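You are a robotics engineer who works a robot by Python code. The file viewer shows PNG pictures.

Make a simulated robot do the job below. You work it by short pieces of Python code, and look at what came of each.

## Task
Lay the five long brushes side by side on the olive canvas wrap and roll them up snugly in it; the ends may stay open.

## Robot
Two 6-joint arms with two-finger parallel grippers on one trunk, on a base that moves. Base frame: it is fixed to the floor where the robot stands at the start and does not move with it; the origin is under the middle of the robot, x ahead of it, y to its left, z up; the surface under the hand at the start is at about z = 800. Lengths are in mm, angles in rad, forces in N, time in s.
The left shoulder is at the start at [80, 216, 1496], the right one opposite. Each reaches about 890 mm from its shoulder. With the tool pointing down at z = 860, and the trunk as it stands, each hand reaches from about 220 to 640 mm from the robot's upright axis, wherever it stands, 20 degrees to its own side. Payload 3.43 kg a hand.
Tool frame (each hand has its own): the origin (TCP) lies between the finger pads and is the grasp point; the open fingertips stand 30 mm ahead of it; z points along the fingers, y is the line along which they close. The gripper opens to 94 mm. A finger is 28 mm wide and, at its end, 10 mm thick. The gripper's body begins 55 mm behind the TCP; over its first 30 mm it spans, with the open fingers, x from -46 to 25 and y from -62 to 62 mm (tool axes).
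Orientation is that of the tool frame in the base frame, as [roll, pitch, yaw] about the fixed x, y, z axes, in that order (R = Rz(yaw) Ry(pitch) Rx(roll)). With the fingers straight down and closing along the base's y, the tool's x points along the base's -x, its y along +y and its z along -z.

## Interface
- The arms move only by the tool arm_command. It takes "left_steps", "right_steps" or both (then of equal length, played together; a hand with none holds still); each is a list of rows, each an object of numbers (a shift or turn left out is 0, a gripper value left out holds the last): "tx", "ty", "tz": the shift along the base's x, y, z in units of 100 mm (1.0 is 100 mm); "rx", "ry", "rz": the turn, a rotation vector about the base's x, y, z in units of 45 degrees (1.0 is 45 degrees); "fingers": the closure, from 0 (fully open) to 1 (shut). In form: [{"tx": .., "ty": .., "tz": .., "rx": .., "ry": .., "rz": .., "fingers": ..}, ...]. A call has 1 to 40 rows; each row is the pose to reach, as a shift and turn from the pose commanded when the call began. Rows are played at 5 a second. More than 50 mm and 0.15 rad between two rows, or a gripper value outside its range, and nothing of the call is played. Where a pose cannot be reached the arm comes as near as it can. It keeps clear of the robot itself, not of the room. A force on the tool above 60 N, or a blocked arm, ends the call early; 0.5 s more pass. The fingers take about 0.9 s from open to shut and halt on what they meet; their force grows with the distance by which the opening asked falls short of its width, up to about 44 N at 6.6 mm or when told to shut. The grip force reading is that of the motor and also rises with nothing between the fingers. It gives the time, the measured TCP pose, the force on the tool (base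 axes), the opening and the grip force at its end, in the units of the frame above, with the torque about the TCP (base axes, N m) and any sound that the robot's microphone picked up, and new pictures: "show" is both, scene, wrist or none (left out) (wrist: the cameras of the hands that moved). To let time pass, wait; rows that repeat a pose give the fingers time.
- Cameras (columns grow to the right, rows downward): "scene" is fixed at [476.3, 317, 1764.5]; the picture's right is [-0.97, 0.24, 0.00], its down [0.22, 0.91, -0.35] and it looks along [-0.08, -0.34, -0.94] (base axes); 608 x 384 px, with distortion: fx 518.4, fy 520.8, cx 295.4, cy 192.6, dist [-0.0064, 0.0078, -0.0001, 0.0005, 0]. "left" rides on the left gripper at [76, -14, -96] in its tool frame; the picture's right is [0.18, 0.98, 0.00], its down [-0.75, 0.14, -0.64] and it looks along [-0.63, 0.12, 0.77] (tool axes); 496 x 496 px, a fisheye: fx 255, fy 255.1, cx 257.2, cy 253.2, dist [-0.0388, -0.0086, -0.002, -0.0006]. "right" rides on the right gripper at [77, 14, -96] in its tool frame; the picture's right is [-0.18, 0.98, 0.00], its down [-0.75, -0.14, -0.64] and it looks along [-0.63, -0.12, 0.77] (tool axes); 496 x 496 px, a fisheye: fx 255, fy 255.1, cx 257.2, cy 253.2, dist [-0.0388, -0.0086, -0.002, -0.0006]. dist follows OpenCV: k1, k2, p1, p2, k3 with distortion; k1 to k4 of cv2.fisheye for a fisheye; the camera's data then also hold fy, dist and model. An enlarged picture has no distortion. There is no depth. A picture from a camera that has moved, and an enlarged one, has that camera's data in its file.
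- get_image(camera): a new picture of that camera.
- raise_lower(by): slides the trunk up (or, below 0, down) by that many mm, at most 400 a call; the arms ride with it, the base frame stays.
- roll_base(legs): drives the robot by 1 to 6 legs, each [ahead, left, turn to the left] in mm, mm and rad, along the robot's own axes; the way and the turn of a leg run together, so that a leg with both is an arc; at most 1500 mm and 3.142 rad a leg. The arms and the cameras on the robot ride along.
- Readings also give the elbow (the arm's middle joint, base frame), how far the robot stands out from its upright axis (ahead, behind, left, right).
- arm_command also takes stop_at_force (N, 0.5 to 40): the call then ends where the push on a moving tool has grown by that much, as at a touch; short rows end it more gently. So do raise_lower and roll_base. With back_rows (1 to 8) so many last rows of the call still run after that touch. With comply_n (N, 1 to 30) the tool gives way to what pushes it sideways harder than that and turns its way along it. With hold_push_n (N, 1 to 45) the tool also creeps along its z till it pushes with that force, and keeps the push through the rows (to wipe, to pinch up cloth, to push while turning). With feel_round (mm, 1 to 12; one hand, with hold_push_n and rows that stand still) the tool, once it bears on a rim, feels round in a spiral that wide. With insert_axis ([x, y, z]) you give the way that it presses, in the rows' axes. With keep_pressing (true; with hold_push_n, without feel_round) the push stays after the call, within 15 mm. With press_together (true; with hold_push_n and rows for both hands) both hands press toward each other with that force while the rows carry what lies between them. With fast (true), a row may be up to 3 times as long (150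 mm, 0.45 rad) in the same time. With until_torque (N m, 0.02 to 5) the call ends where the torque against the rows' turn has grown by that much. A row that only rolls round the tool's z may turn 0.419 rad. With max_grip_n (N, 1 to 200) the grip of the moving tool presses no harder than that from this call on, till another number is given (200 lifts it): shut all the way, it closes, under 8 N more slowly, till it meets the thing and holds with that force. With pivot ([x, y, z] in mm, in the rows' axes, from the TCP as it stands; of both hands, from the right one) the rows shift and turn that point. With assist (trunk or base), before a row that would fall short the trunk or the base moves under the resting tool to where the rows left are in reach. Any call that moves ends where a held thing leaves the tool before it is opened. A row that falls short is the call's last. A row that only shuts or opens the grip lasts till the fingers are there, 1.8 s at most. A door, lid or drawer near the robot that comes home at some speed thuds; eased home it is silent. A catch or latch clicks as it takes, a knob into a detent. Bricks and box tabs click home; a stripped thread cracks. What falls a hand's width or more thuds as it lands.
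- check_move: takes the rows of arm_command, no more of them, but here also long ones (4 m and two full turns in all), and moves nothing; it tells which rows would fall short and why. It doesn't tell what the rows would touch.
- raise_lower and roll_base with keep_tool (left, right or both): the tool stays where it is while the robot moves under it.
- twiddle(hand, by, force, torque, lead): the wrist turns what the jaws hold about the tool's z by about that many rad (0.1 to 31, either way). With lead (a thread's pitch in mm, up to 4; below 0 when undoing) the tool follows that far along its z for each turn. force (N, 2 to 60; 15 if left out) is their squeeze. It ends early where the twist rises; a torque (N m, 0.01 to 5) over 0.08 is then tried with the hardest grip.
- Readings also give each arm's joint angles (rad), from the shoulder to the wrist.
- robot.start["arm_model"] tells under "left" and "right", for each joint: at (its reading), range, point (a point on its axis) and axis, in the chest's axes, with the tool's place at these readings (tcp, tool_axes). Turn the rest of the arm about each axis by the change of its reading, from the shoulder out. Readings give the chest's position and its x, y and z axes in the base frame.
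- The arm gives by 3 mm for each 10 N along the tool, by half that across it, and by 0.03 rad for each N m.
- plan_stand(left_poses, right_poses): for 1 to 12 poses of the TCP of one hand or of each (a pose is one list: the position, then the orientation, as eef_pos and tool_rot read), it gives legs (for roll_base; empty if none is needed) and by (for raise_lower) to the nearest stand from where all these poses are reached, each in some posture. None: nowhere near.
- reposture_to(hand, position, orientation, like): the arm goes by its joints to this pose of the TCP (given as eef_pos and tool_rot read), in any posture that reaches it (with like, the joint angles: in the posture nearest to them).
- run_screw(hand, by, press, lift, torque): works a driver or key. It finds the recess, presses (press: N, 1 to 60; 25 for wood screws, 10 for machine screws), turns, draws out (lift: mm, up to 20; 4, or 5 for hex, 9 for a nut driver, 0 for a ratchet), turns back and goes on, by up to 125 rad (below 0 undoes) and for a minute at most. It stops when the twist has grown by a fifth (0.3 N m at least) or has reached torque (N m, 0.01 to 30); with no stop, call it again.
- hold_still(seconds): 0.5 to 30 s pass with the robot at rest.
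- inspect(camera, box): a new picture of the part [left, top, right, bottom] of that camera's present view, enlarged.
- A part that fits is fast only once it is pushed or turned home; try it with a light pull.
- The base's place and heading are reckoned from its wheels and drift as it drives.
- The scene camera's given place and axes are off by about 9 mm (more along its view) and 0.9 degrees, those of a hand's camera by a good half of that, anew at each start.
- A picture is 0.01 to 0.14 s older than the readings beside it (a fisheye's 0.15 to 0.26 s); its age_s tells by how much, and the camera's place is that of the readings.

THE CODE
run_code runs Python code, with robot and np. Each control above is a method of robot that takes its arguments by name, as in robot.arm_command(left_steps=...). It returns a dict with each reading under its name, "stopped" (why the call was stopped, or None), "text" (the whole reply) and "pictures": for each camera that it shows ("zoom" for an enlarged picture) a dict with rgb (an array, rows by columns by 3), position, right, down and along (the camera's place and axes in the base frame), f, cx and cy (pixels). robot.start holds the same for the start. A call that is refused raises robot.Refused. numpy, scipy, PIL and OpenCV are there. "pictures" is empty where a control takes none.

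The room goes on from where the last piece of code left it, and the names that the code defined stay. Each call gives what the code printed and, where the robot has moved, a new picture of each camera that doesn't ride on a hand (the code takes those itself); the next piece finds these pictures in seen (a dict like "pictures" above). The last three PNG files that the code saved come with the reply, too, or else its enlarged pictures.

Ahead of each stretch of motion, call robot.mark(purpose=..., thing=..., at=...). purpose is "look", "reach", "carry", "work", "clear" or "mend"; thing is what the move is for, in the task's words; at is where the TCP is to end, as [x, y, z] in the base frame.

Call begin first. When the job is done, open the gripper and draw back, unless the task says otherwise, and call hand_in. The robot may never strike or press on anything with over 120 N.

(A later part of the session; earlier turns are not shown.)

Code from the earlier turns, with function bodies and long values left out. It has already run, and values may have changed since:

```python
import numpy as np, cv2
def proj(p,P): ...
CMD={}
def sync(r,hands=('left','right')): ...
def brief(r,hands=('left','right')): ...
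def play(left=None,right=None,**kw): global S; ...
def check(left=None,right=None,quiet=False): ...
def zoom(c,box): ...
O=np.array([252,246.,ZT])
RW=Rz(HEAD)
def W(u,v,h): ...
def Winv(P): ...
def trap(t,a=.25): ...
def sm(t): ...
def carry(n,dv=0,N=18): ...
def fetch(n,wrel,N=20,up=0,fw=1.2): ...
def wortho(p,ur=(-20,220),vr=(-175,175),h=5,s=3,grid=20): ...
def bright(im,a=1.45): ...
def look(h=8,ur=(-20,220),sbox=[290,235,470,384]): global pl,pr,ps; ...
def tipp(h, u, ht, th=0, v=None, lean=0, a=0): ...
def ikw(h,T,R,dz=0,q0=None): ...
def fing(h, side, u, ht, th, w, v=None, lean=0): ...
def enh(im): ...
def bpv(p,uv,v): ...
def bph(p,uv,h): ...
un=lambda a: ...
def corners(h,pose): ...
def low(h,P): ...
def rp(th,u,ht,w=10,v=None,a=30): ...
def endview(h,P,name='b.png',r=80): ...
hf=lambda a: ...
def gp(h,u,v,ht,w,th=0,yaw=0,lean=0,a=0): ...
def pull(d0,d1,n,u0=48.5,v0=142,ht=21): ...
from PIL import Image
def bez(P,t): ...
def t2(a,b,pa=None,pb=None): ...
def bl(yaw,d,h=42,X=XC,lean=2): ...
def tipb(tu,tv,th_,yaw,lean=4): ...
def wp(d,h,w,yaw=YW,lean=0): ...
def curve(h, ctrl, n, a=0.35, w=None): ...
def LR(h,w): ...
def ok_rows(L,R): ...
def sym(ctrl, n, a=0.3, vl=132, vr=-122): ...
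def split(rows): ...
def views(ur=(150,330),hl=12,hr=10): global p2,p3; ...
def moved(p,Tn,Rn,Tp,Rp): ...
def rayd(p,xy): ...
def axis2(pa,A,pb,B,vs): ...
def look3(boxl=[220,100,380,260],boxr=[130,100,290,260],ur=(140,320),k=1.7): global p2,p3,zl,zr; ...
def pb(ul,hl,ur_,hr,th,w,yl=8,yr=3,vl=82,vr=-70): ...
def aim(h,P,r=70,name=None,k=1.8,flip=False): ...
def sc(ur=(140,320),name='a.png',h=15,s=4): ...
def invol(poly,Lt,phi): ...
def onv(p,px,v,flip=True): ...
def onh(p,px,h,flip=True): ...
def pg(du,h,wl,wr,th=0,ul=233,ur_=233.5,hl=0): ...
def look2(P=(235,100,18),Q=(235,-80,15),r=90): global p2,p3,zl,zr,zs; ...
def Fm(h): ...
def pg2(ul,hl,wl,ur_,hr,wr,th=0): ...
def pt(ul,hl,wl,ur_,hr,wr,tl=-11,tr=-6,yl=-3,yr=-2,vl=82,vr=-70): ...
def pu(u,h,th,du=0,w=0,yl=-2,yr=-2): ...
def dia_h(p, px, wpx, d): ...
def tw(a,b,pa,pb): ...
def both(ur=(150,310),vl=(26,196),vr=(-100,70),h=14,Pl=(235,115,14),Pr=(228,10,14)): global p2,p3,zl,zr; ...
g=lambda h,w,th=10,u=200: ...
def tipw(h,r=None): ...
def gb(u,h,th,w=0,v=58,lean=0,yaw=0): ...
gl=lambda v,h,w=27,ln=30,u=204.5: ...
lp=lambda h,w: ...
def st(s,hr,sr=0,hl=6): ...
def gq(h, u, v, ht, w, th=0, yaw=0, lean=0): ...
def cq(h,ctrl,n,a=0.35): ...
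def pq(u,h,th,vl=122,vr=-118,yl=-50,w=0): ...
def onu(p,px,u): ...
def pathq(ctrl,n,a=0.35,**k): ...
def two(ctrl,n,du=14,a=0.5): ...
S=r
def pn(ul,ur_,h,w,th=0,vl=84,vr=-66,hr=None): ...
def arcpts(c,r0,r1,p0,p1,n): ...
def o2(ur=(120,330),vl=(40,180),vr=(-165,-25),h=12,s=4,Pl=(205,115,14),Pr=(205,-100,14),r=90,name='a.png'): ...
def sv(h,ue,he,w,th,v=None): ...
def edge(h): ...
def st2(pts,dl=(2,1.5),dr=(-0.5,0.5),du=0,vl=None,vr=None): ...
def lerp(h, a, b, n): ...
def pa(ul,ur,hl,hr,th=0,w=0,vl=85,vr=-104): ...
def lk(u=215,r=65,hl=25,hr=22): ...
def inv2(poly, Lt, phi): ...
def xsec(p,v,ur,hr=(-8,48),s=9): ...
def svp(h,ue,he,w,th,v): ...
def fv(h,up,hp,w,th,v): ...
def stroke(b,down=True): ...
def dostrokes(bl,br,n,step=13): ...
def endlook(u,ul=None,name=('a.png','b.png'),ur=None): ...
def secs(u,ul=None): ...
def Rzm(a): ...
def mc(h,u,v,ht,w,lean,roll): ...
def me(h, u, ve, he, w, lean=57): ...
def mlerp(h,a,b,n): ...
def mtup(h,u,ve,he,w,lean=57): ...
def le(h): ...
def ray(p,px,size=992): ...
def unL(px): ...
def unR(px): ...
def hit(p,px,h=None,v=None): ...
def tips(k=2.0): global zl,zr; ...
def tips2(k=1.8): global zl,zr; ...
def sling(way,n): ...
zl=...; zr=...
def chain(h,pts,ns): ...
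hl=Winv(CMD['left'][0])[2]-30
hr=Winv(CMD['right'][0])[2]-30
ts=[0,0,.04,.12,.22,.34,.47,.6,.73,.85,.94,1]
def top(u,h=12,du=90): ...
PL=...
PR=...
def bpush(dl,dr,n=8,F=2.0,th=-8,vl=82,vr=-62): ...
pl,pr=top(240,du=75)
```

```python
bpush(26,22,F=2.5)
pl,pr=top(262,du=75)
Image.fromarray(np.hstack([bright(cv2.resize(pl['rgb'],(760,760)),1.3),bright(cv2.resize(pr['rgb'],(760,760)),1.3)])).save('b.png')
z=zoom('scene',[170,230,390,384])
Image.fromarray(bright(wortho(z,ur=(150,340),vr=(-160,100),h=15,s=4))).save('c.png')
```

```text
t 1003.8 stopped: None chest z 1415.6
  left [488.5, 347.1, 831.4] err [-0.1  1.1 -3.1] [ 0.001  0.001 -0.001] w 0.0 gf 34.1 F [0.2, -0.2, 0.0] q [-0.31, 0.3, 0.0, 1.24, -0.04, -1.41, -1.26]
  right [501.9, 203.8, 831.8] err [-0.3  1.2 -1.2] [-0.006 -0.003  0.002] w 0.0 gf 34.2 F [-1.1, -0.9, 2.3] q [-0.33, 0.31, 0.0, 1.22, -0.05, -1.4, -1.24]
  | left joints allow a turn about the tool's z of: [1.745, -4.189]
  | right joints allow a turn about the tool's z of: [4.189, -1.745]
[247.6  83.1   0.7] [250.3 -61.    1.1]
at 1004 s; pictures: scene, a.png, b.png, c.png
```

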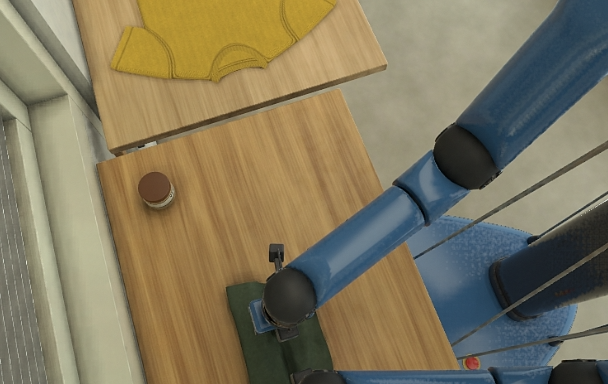

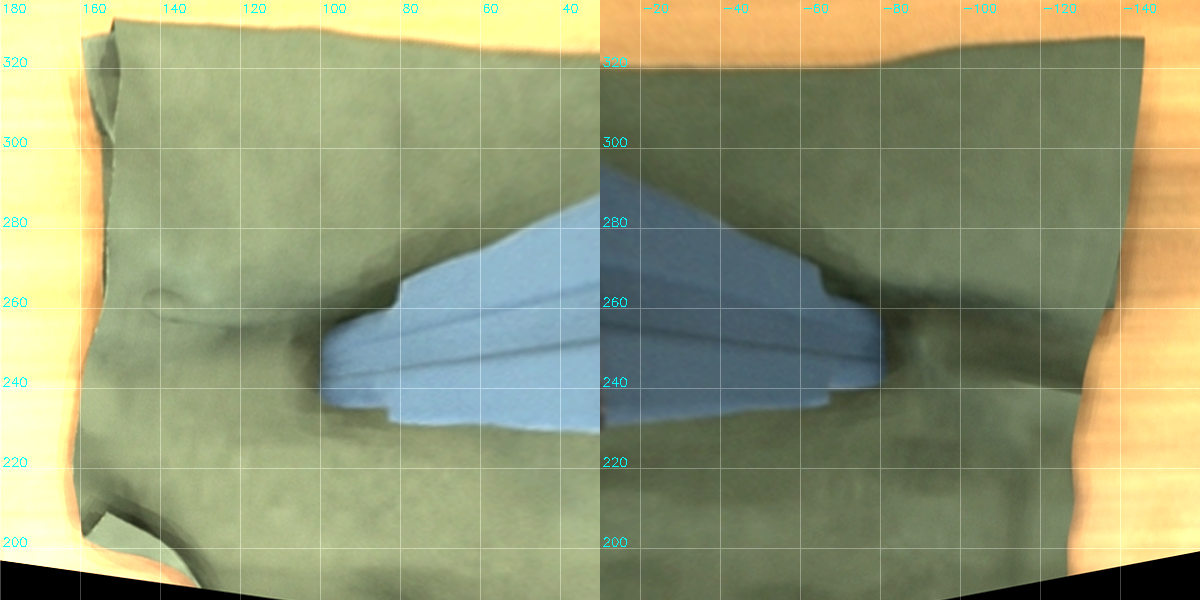

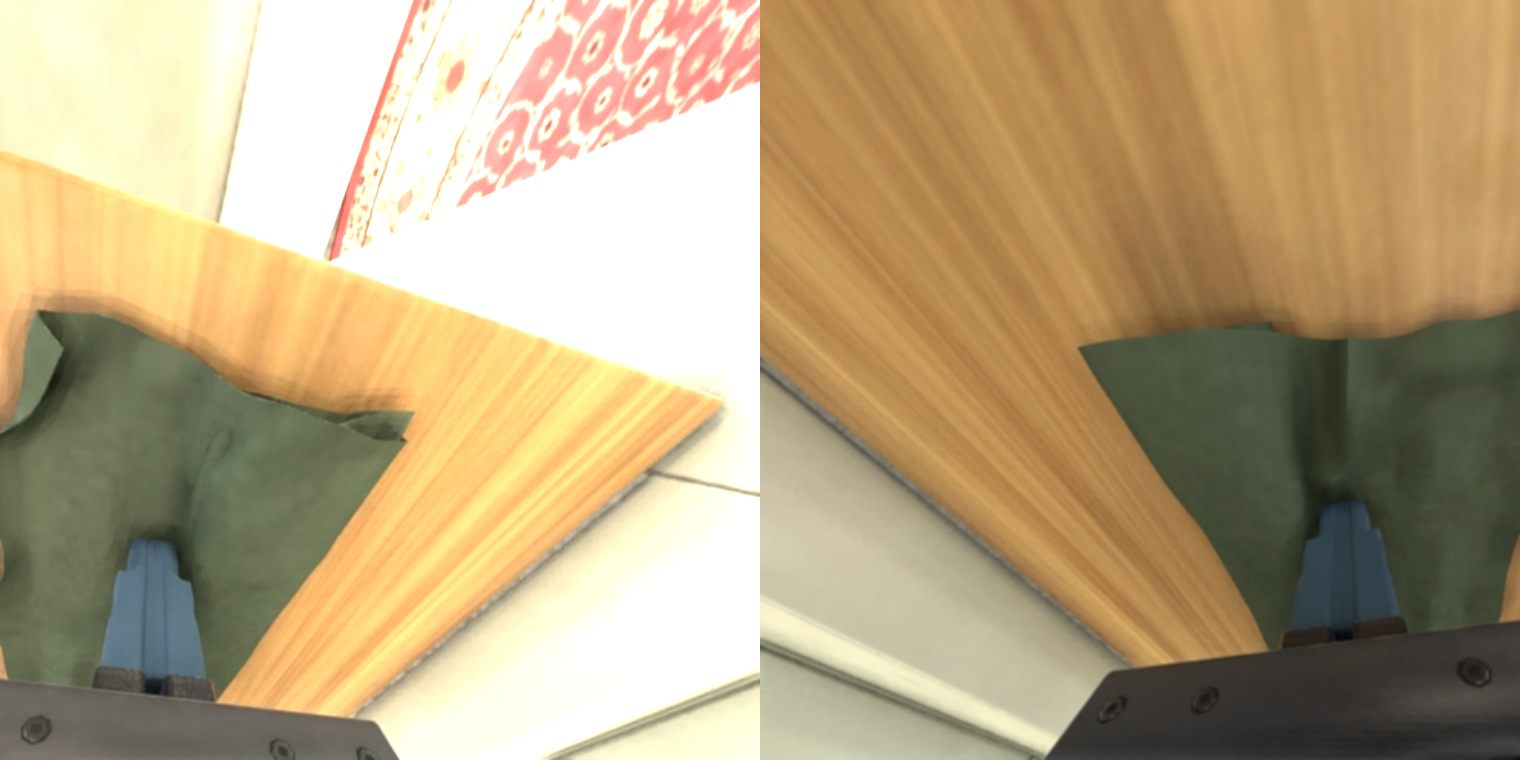

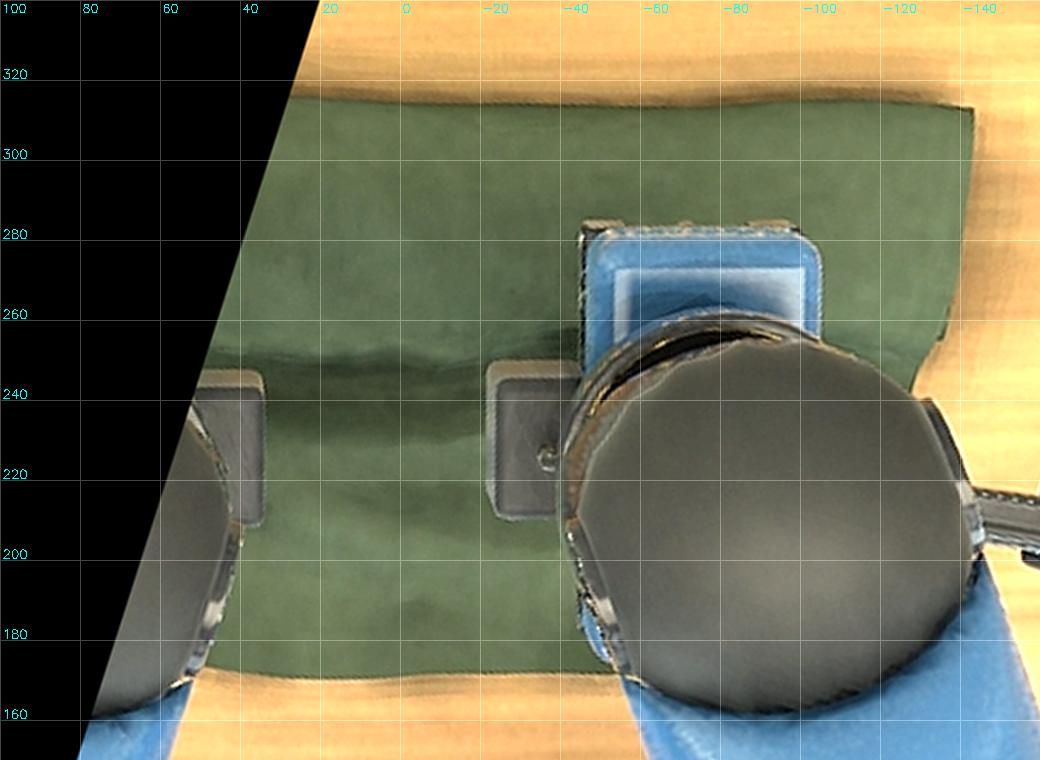

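```python
sync(S); tl=tipw('left'); tr=tipw('right')
PL=chain('left',[(tl[0],82,tl[2]+1.5,0,-8,0),(tl[0]-1,82,6,0,-8,0),(tl[0]-4,83,20,0,-8,0),(248,96,50,8,-6,6),(266,155,78,50,-2,30),(278,190,80,86,0,48)],[1,1,2,4,3])
PR=chain('right',[(tr[0],-62,tr[2],0,-8,0),(tr[0]-1,-62,5,0,-8,0),(tr[0]-4,-63,19,0,-8,0),(250,-76,49,8,-6,6),(268,-137,76,50,-2,30),(279,-172,78,86,0,48)],[1,1,2,4,3])
robot.mark(purpose='reach',thing='olive canvas wrap',at=[float(x) for x in gp('left',278,190,35,86,lean=48)[0]])
def trunk(by):
    global S
    z0=S['chest position'][2]; S=robot.raise_lower(by=by); dz=S['chest position'][2]-z0
    for h in CMD: CMD[h][0]=CMD[h][0]+np.array([0,0,dz])
    brief(S); print('dz',dz)
if check(left=PL,right=PR):
    play(left=PL,right=PR)
    trunk(-45)
    pL,pR=secs(283,283)
    Image.fromarray(np.hstack([bright(cv2.resize(pL['rgb'],(760,760)),1.7),bright(cv2.resize(pR['rgb'],(760,760)),1.7)])[::-1,::-1]).save('c.png')
```

```text
check 11 [(19.7, 0.106), (20.1, 0.106)] every row is in reach
t 1006.5 stopped: None chest z 1417.4
  left [514.7, 478.9, 901.1] err [1.4 0.4 0. ] [-0.001  0.006 -0.   ] w 85.5 gf 0.1 F [-0.3, 1.1, -0.6] q [0.28, 0.52, 0.0, 0.91, 0.8, -1.68, -1.86]
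  right [545.1, 73.5, 898.2] err [ 0.3  0.3 -0.9] [ 0.001 -0.001  0.001] w 86.1 gf 0.0 F [0.4, -0.4, -0.2] q [0.27, 0.51, 0.0, 0.91, 0.81, -1.66, -1.86]
  | left joints allow a turn about the tool's z of: [1.047, -4.712]
  | right joints allow a turn about the tool's z of: [4.712, -1.047]
t 1007.6 stopped: None chest z 1370.9
  left [513.4, 477.3, 857.5] err [ 0.1 -1.2  2.9] [0.004 0.003 0.001] w 85.5 gf 0.1 F [0.0, 0.3, 0.4] q [0.28, 0.51, 0.0, 0.92, 0.8, -1.68, -1.85]
  right [545.2, 73.0, 853.2] err [ 0.4 -0.2  0.6] [0.001 0.002 0.004] w 86.1 gf 0.2 F [-0.4, 0.5, 0.0] q [0.27, 0.51, 0.0, 0.91, 0.8, -1.67, -1.86]
dz -46.5
at 1008 s; pictures: scene, a.png, b.png, c.png
```

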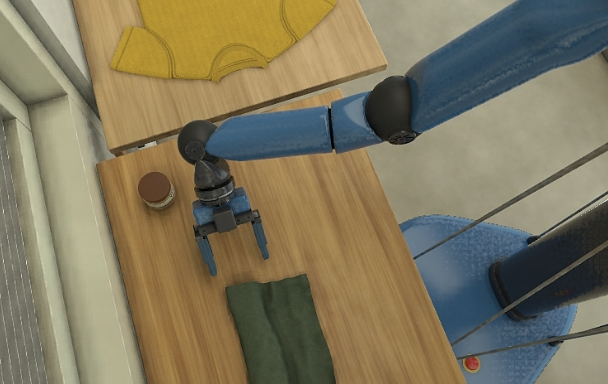

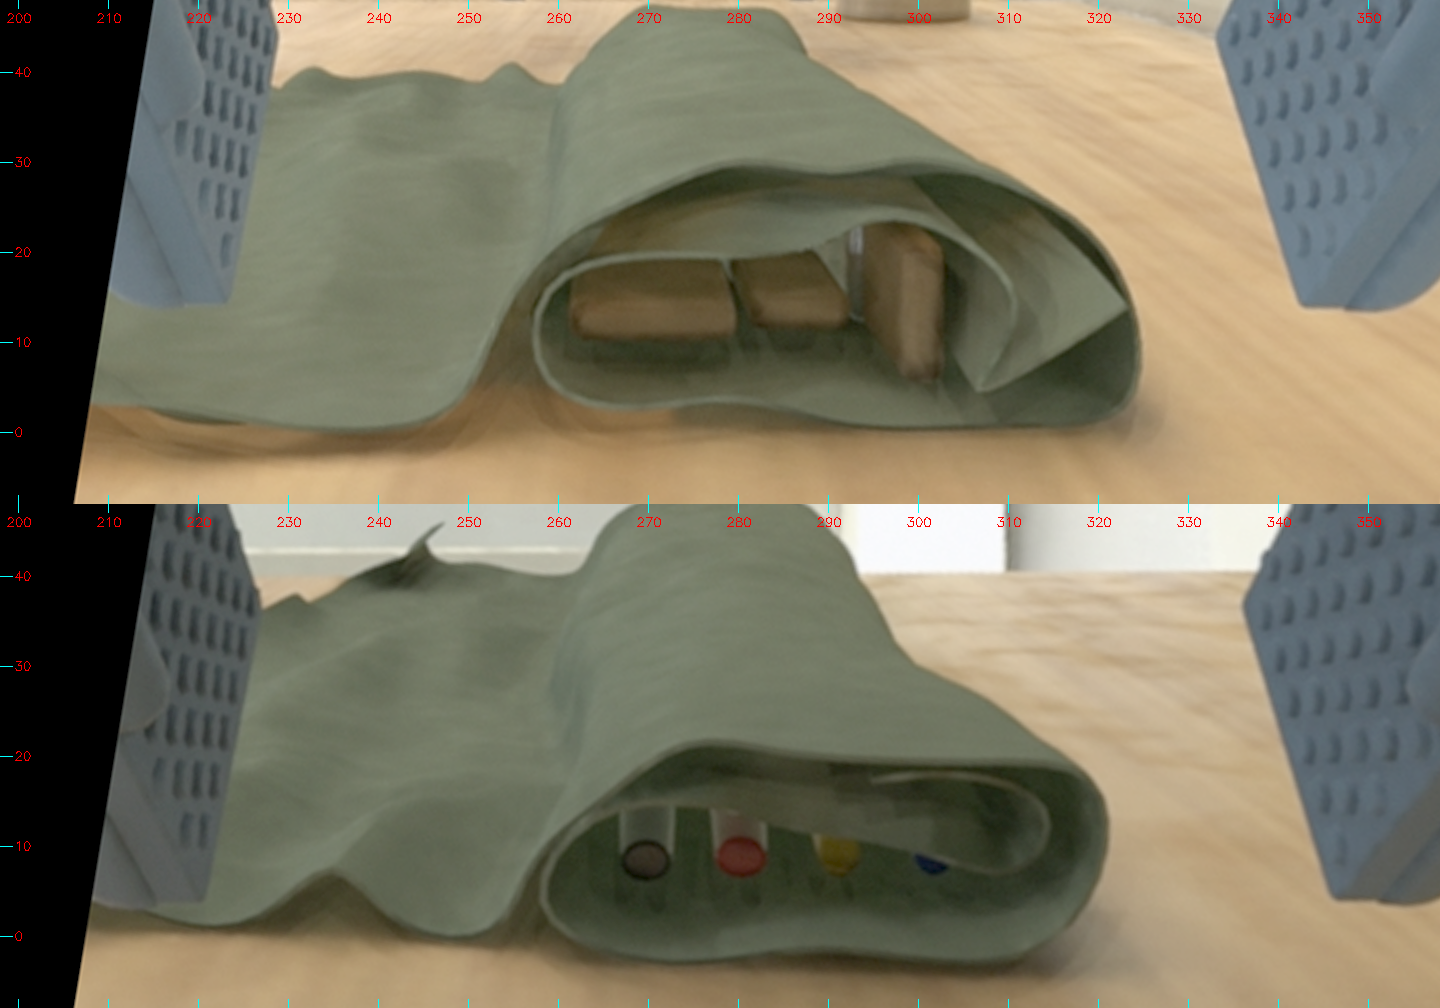

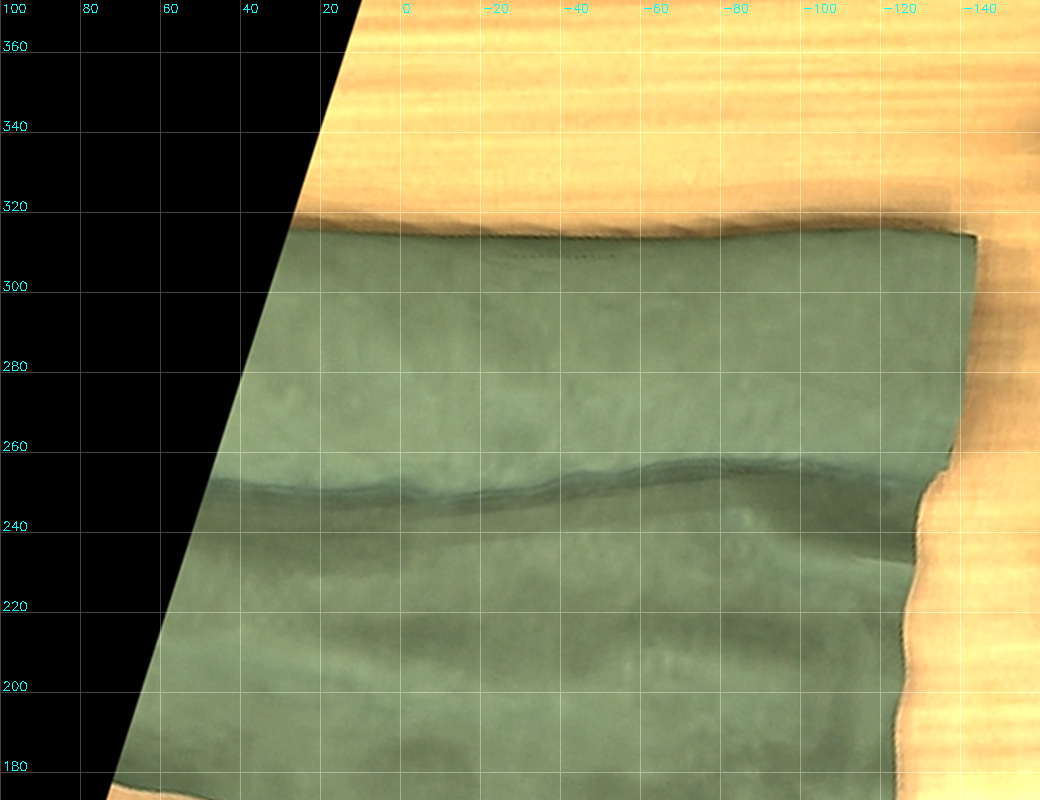

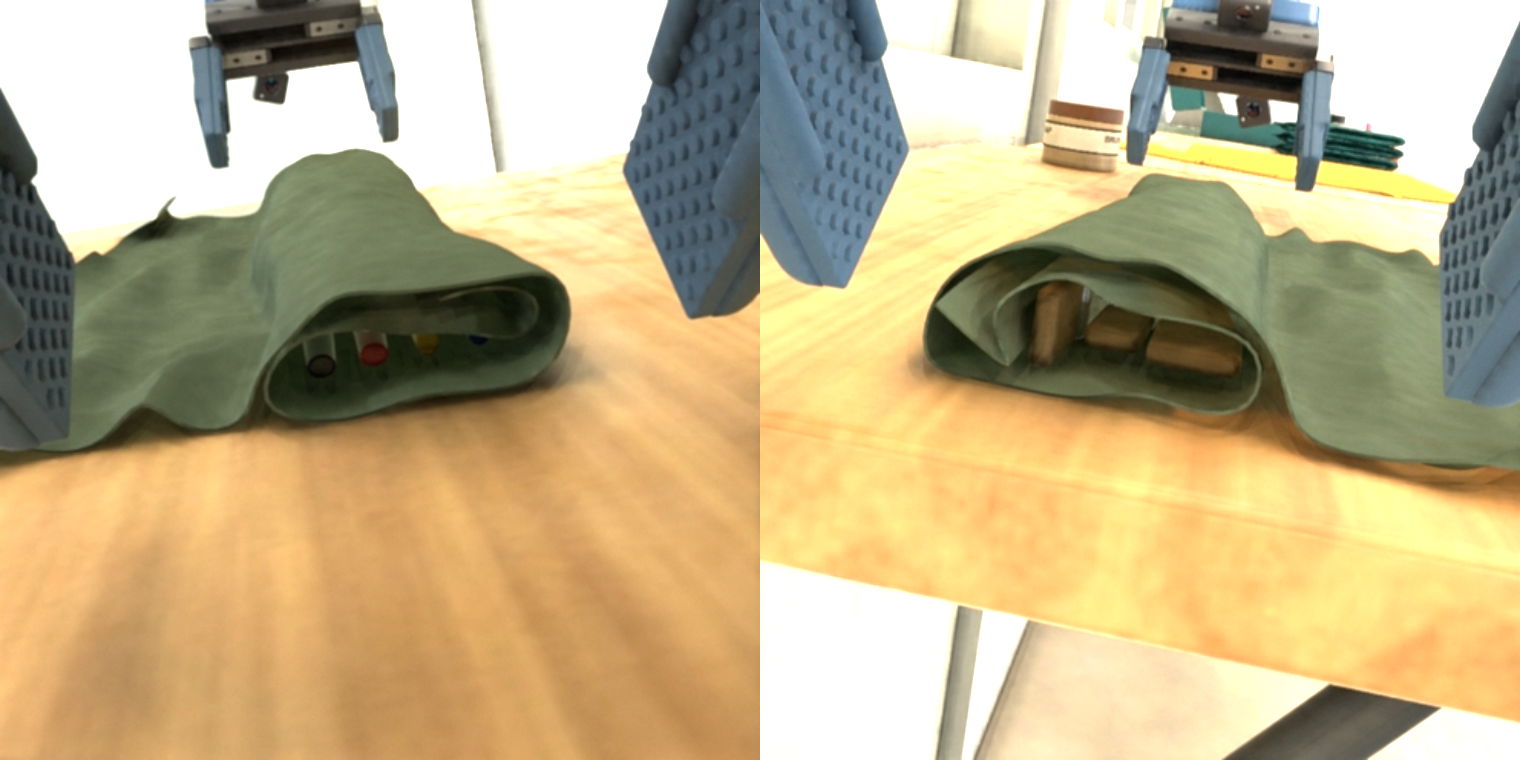

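```python
PL=mlerp('left',(278,190,34,86,48,0),(279,183,42,52,52,45),6)+mlerp('left',(279,183,42,52,52,45),mtup('left',279,174,22,34),6)+mlerp('left',mtup('left',279,174,22,34),mtup('left',279,161,16,34),2)
PR=mlerp('right',(279,-172,32,86,48,0),(279,-166,40,52,52,45),6)+mlerp('right',(279,-166,40,52,52,45),mtup('right',279,-157,19,34),6)+mlerp('right',mtup('right',279,-157,19,34),mtup('right',279,-144,12,34),2)
print(low('left',PL),low('right',PR))
robot.mark(purpose='reach',thing='olive canvas wrap',at=[float(x) for x in me('left',279,140,21,30)[0]])
if check(left=PL,right=PR):
    play(left=PL,right=PR)
    print(le('left'),le('right'))
    tips(1.8)
    z=zoom('scene',[205,245,315,315]); Image.fromarray(bright(wortho(z,ur=(220,340),vr=(-180,-80),h=20,s=6))).save('c.png')
```

```text
[20.3, 17.7, 15.9, 15.0, 15.0, 15.8, 14.3, 13.5, 13.2, 13.4, 14.2, 15.5, 12.5, 9.5] [18.3, 15.7, 13.9, 13.0, 13.0, 13.8, 12.2, 11.2, 10.7, 10.7, 11.4, 12.5, 9.0, 5.5]
check 14 [(7.2, 0.132), (7.4, 0.132)] every row is in reach
t 1010.8 stopped: None chest z 1370.9
  left [517.7, 442.6, 849.7] err [ 0.7 -0.7  2.1] [0.004 0.003 0.001] w 33.9 gf 0.0 F [0.6, -0.7, 0.3] q [0.25, 0.55, 0.0, 0.76, 0.95, -1.63, -0.35]
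  right [542.3, 107.6, 844.4] err [0.1 0.1 0.8] [-0.001  0.005  0.002] w 33.4 gf 0.0 F [1.1, 0.5, 0.7] q [0.24, 0.55, 0.0, 0.72, 0.95, -1.61, -0.37]
  | left joints allow a turn about the tool's z of: [2.618, -3.316]
  | right joints allow a turn about the tool's z of: [3.316, -2.618]
[279.6 160.3  18.1] [ 278.9 -143.7   13.1]
at 1011 s; pictures: scene, a.png, b.png, c.png
```

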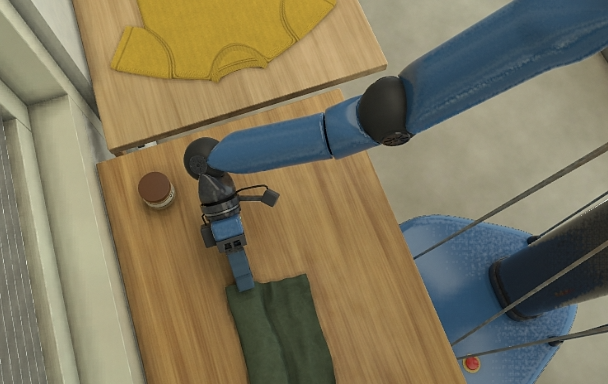

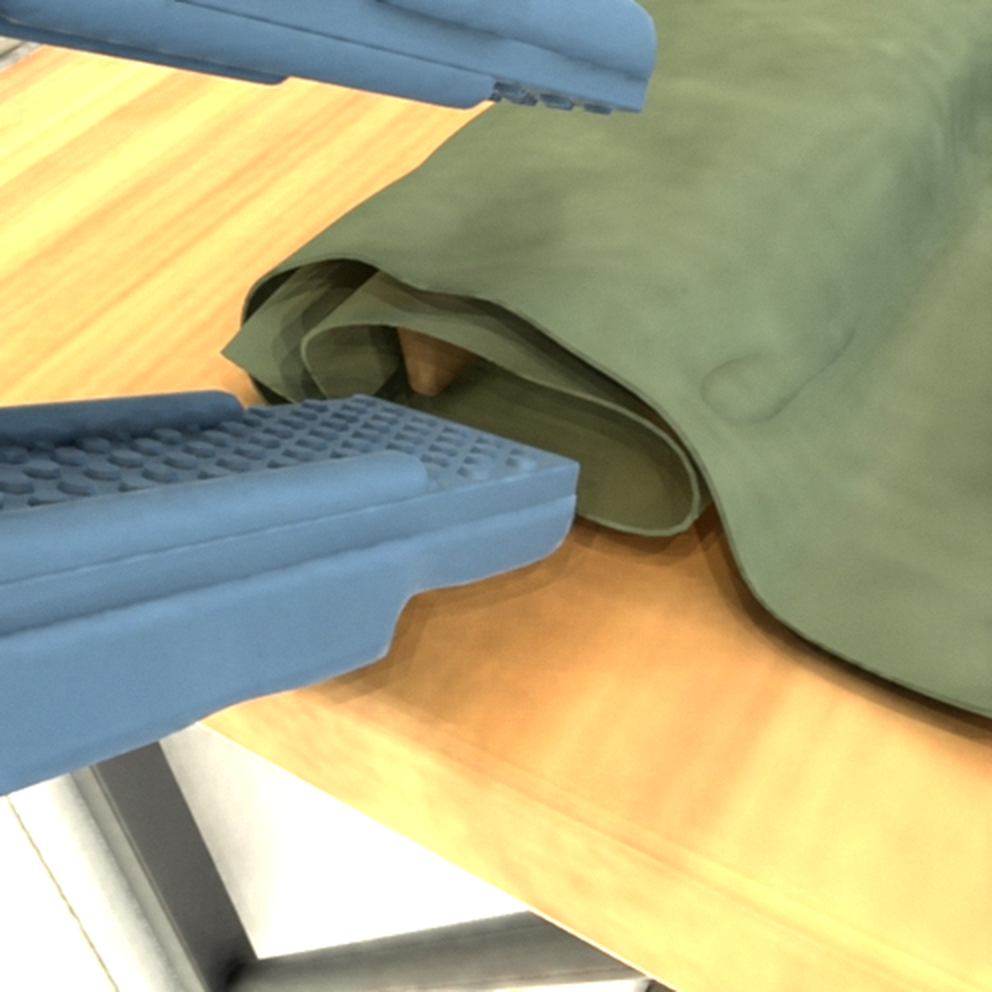

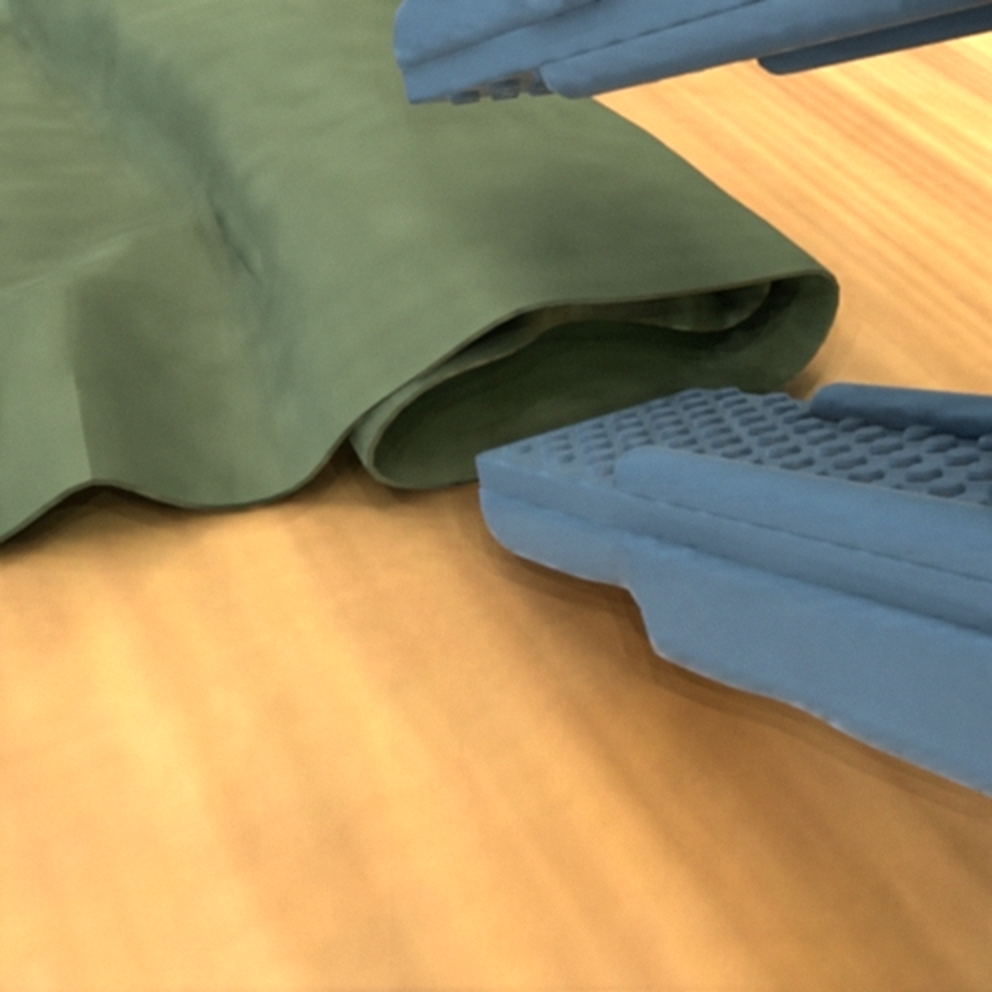

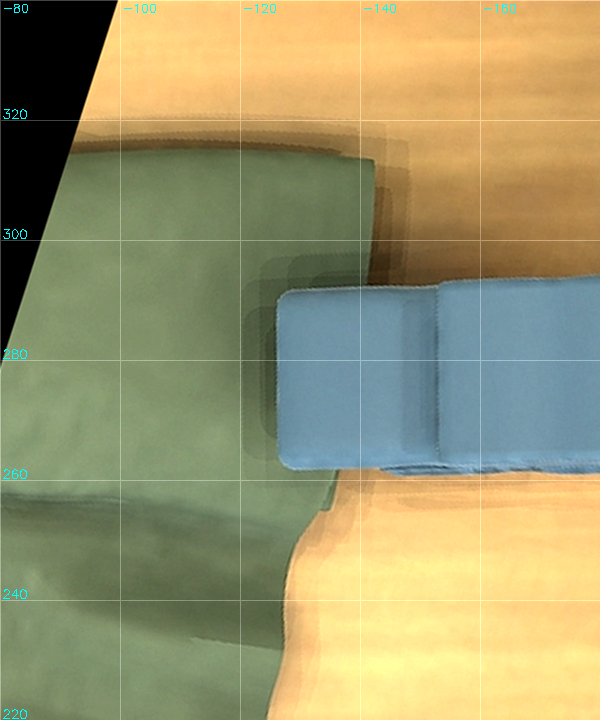

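```python
def tri(pE,vpl,ptsE,pC,poly,un):
    o=Winv(np.array(pE['position'])); poly=np.array([un(p) for p in poly],float)*pC['rgb'].shape[0]/992
    dense=np.vstack([np.linspace(a,b,40) for a,b in zip(poly,poly[1:])])
    for u,h in ptsE:
        vs=np.arange(vpl-25,vpl+25,0.25); t=(vs-o[1])/(vpl-o[1])
        P=o+t[:,None]*(np.array([u,vpl,h])-o)
        px=proj(pC,P@RW.T+O); d=np.linalg.norm(px[:,None]-dense[None],axis=2).min(1); k=d.argmin()
        print((u,h),'->',P[k].round(1),round(d[k],1))
print('L tip',hit(zl,unL((578,462)),h=18.1),hit(zl,unL((362,395)),h=18.1))
print('left inner'); tri(pL,153,[(260,16.5),(265,19),(275,19.5),(288,20),(294,23),(301,23)],zl,[(697,490),(690,460),(660,425),(610,402),(540,383),(470,350),(400,325),(350,325),(310,335),(303,355)],unL)
print('left outer'); tri(pL,153,[(260,20),(268,25.5),(278,29),(290,28.5),(300,29.5)],zl,[(735,560),(710,485),(680,435),(640,395),(570,350),(500,302),(420,288),(380,268),(330,258),(280,270)],unL)
print('left bottom'); tri(pL,153,[(262,3.5),(268,2.5),(278,3.5)],zl,[(697,500),(688,525),(660,535),(620,528),(578,515)],unL)
print('R tip',hit(zr,unR((477,455)),h=13.1),hit(zr,unR((725,388)),h=13.1))
print('right inner'); tri(pR,-133,[(260,9.5),(265,13),(275,14.5),(288,12),(300,9),(308,7)],zr,[(370,455),(385,420),(420,390),(470,368),(520,350),(560,326),(620,321),(690,332),(740,325),(768,295)],unR)
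print('right outer'); tri(pR,-133,[(262,13),(268,18),(276,21.5),(290,20),(305,19)],zr,[(320,465),(360,415),(420,378),(480,338),(520,312),(580,302),(680,292),(780,275),(825,272)],unR)
print('right bottom'); tri(pR,-133,[(262,-0.5),(270,-2.5),(278,-2.5)],zr,[(370,460),(380,480),(410,488),(450,485),(477,481)],unR)
```

```text
L tip [264.1 159.1  18.1] [292.6 159.4  18.1]
left inner
(260, 16.5) -> [259.8 148.7  15.4] 0.2
(265, 19) -> [265.  149.5  18.1] 0.3
(275, 19.5) -> [275.2 149.8  18.7] 0.4
(288, 20) -> [288.7 147.5  18.7] 0.4
(294, 23) -> [294.2 152.   22.8] 0.2
(301, 23) -> [299.9 158.2  24.2] 0.7
left outer
(260, 20) -> [259.9 150.   19.3] 0.2
(268, 25.5) -> [268.  150.8  25. ] 0.5
(278, 29) -> [278.3 149.2  28.3] 0.4
(290, 28.5) -> [290.5 149.2  27.8] 0.2
(300, 29.5) -> [300.7 149.2  28.8] 0.1
left bottom
(262, 3.5) -> [262.  152.8   3.4] 0.2
(268, 2.5) -> [268.  152.5   2.3] 0.1
(278, 3.5) -> [278.4 146.8   1.4] 29.0
R tip [ 265.2 -146.4   13.1] [ 295.4 -147.6   13.1]
right inner
(260, 9.5) -> [ 260.2 -135.8   10.4] 0.0
(265, 13) -> [ 265.1 -135.2   13.7] 0.3
(275, 14.5) -> [ 274.9 -135.    15.1] 0.1
(288, 12) -> [ 288.5 -127.8   10.4] 0.1
(300, 9) -> [ 300.6 -129.8    8. ] 0.3
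(308, 7) -> [ 308.7 -130.     6. ] 0.2
right outer
(262, 13) -> [ 262.1 -134.8   13.5] 0.3
(268, 18) -> [ 268. -137.   19.] 0.3
(276, 21.5) -> [ 275.8 -137.8   22.6] 0.3
(290, 20) -> [ 289.4 -138.    21.2] 0.3
(305, 19) -> [ 303.8 -138.8   20.5] 0.4
right bottom
(262, -0.5) -> [ 262.  -133.    -0.5] 0.1
(270, -2.5) -> [ 270.  -136.    -1.4] 0.2
(278, -2.5) -> [ 278.1 -130.    -3.6] 21.3
at 1011 s; pictures: none, as the robot has not moved
```

```python
play(left=mlerp('left',mtup('left',279,161,16,34),mtup('left',279.5,154,13.5,34),2),right=mlerp('right',mtup('right',279,-144,12,34),mtup('right',277,-138,10,34),2))
l=le('left'); r=le('right'); print(l,r)
hl=13.5+(14.0-l[2]); hr=10+(10-r[2])
hl=float(np.clip(hl,11,17)); hr=float(np.clip(hr,9,11.5))
PL=mlerp('left',mtup('left',279.5,154,hl,34),mtup('left',279.5,144,hl,32),4)
PR=mlerp('right',mtup('right',277,-138,hr,34),mtup('right',277,-122,hr+0.5,32),4)
play(left=PL,right=PR)
print(hl,hr,le('left'),le('right'))
tips(2.0)
zz=aim('right',(280,145,28),r=40)
Image.fromarray(xsec(zz,148,(235,345),hr=(0,60),s=8)).save('c.png')
```

```text
t 1011.6 stopped: None chest z 1370.9
  left [519.4, 436.2, 846.4] err [ 1.4 -0.2  1.3] [0.002 0.003 0.001] w 33.9 gf 0.1 F [-0.7, 0.4, -0.2] q [0.23, 0.55, 0.0, 0.75, 0.95, -1.61, -0.35]
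  right [541.4, 113.6, 840.6] err [ 1.6  0.3 -1. ] [-0.002  0.002  0.002] w 33.4 gf 0.1 F [-0.2, 0.0, -1.6] q [0.23, 0.54, 0.0, 0.74, 0.96, -1.6, -0.37]
  | left joints allow a turn about the tool's z of: [2.618, -3.316]
  | right joints allow a turn about the tool's z of: [3.316, -2.618]
[280.8 153.8  14.8] [ 278.6 -137.7    9.2]
t 1013.3 stopped: None chest z 1370.9
  left [520.4, 425.7, 845.8] err [ 1.7 -1.3  2.3] [0.002 0.005 0.001] w 31.6 gf 0.2 F [0.2, -0.1, -0.5] q [0.22, 0.54, 0.0, 0.76, 0.96, -1.6, -0.34]
  right [538.1, 128.6, 842.1] err [-0.5 -0.1  0. ] [-0.002  0.002  0.002] w 32.1 gf 0.0 F [0.0, 0.2, 0.2] q [0.2, 0.52, 0.0, 0.78, 0.96, -1.58, -0.34]
  | left joints allow a turn about the tool's z of: [2.618, -3.316]
  | right joints allow a turn about the tool's z of: [3.316, -2.618]
12.7 10.8 [281.  142.6  15.2] [ 276.4 -122.2   11.3]
at 1013 s; pictures: scene, a.png, b.png, c.png
```

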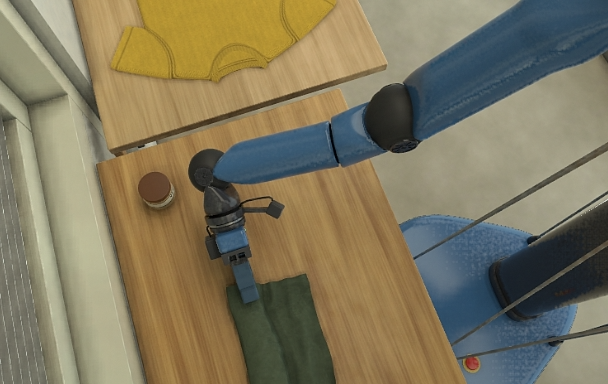

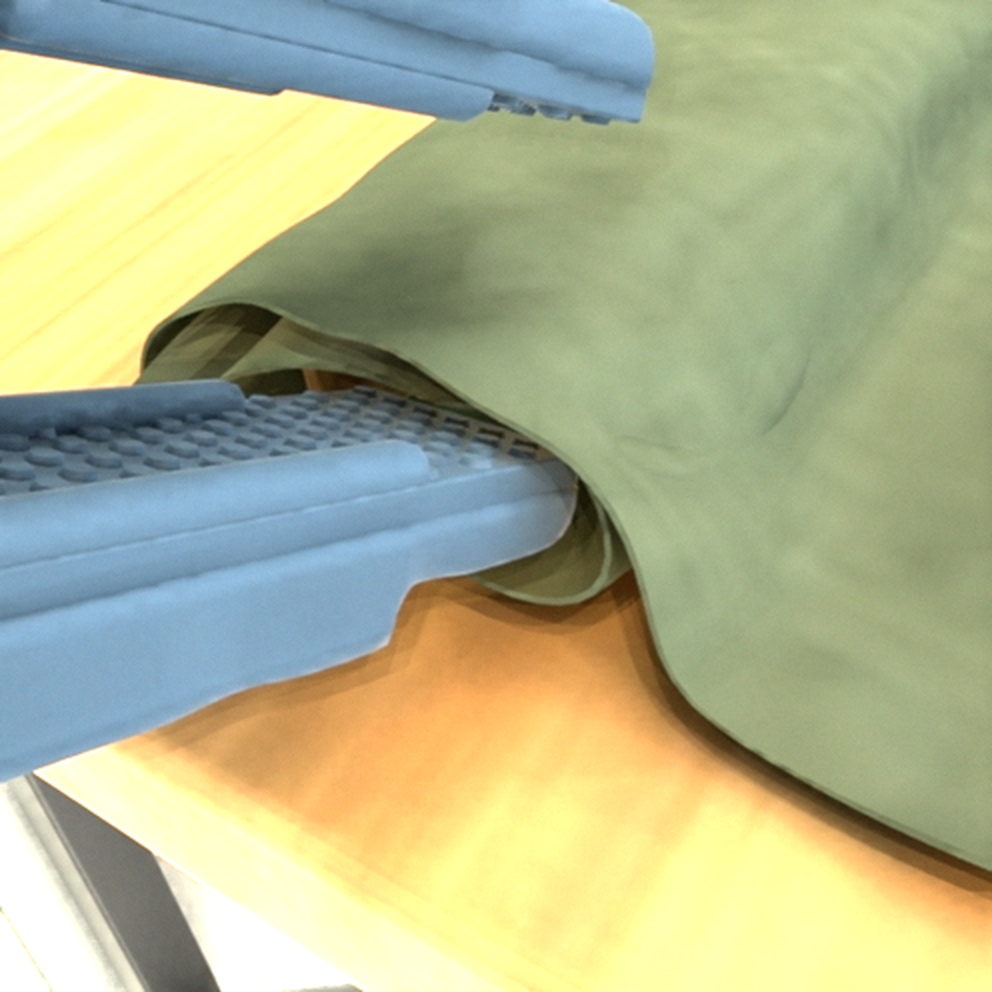

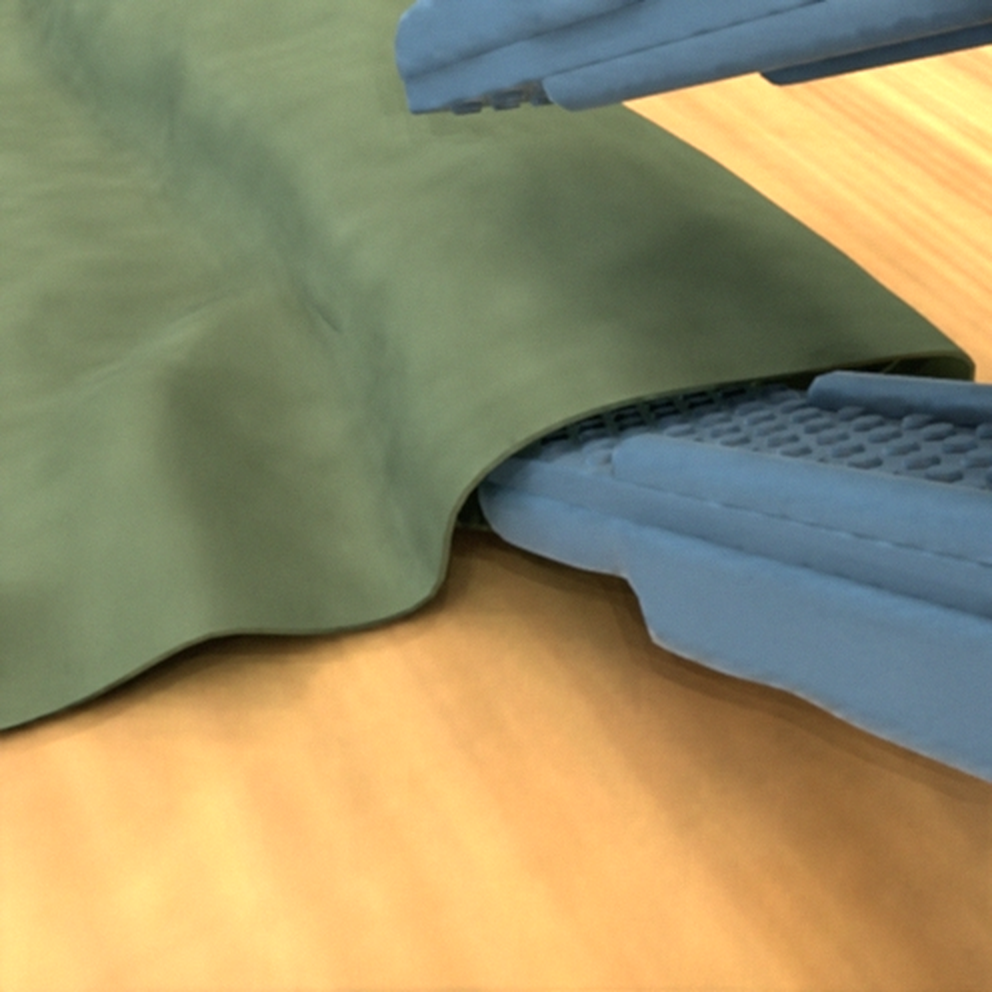

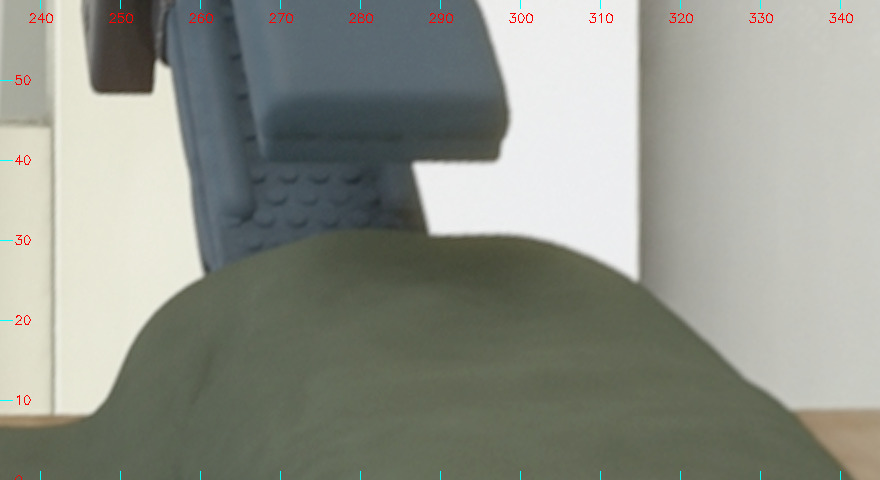

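```python
zr2=zoom('right',[190,175,260,245])
im=(255*(zr2['rgb']/255.)**0.5).astype(np.uint8)
Image.fromarray(np.rot90(im,1).copy()).resize((992,992),Image.LANCZOS).save('a.png')
for P in [(262,-135,1),(270,-136,1),(259,-135,8),(265,-135,14),(275,-135,15)]:
    q=proj(zr,W(*P))*992/zr['rgb'].shape[0]; print(P,(round(q[1]),round(992-q[0])))
print(hit(zr,unR((470,528)),h=0))
zz=aim('left',(280,-130,20),r=36)
Image.fromarray(xsec(zz,-133,(225,335),hr=(-5,55),s=8)).save('b.png')
```

```text
(262, -135, 1) (509, 598)
(270, -136, 1) (584, 577)
(259, -135, 8) (487, 558)
(265, -135, 14) (550, 493)
(275, -135, 15) (640, 456)
[ 263.4 -123.9    0. ]
at 1013 s; pictures: a.png, b.png
```

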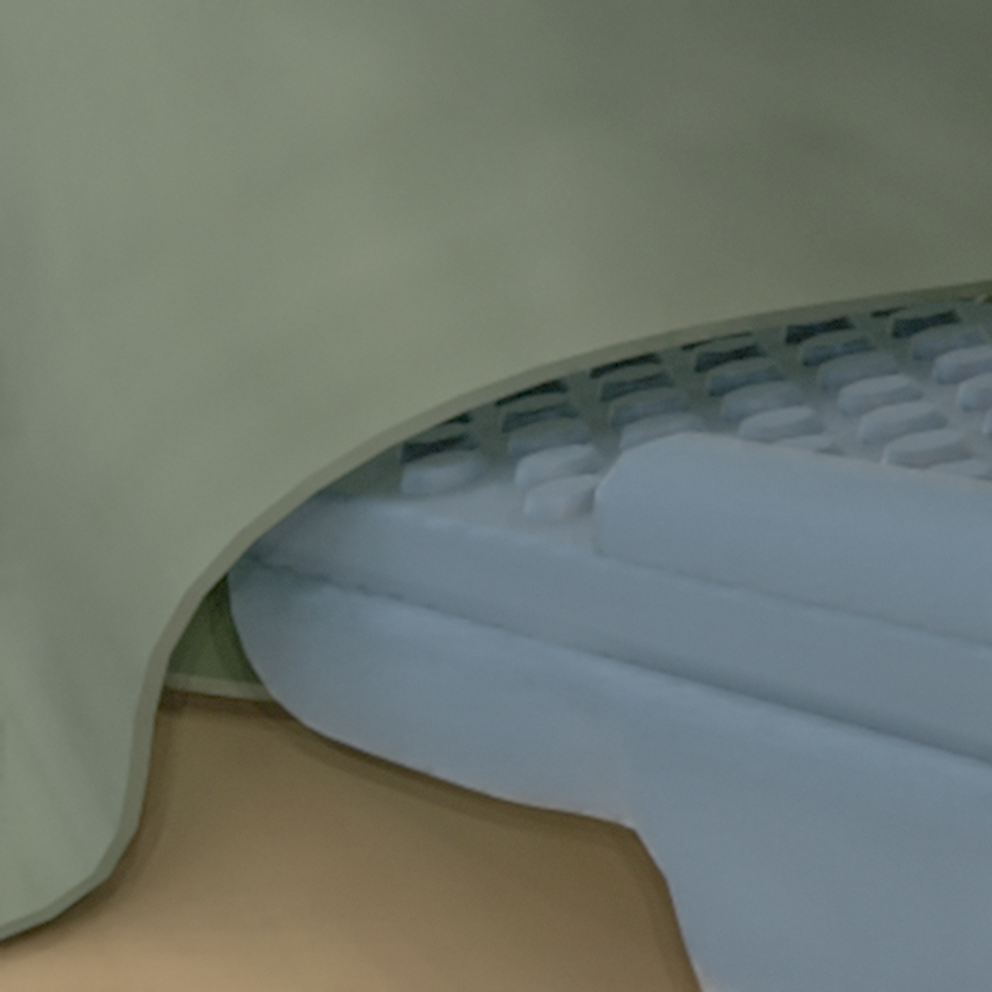

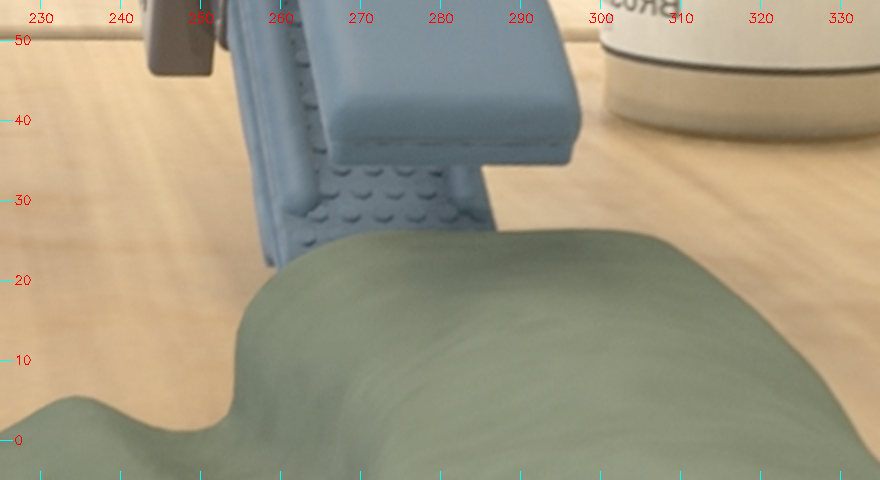

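```python
print('L loop bottom',hit(zl,unL((560,603)),h=2.3))
robot.mark(purpose='mend',thing='olive canvas wrap',at=[float(x) for x in me('right',277,-125,16,32)[0]])
play(right=mlerp('right',mtup('right',277,-122,11.3,32),mtup('right',277,-126,16,32),3))
print(le('right'))
zr=zoom('right',[140,120,310,290])
Image.fromarray(np.rot90((255*(zr['rgb']/255.)**0.6).astype(np.uint8),1).copy()).resize((992,992),Image.LANCZOS).save('a.png')
```

```text
L loop bottom [264.6 151.    2.3]
t 1014.2 stopped: None chest z 1370.9
  right [539.0, 124.1, 846.8] err [ 0.1 -0.6  0. ] [-0.002  0.002  0.002] w 32.1 gf 0.0 F [-0.1, -0.6, -0.6] q [0.21, 0.52, 0.0, 0.8, 0.96, -1.6, -0.32]
  | right joints allow a turn about the tool's z of: [3.316, -2.618]
[ 277.  -126.7   16. ]
at 1014 s; pictures: scene, a.png
```

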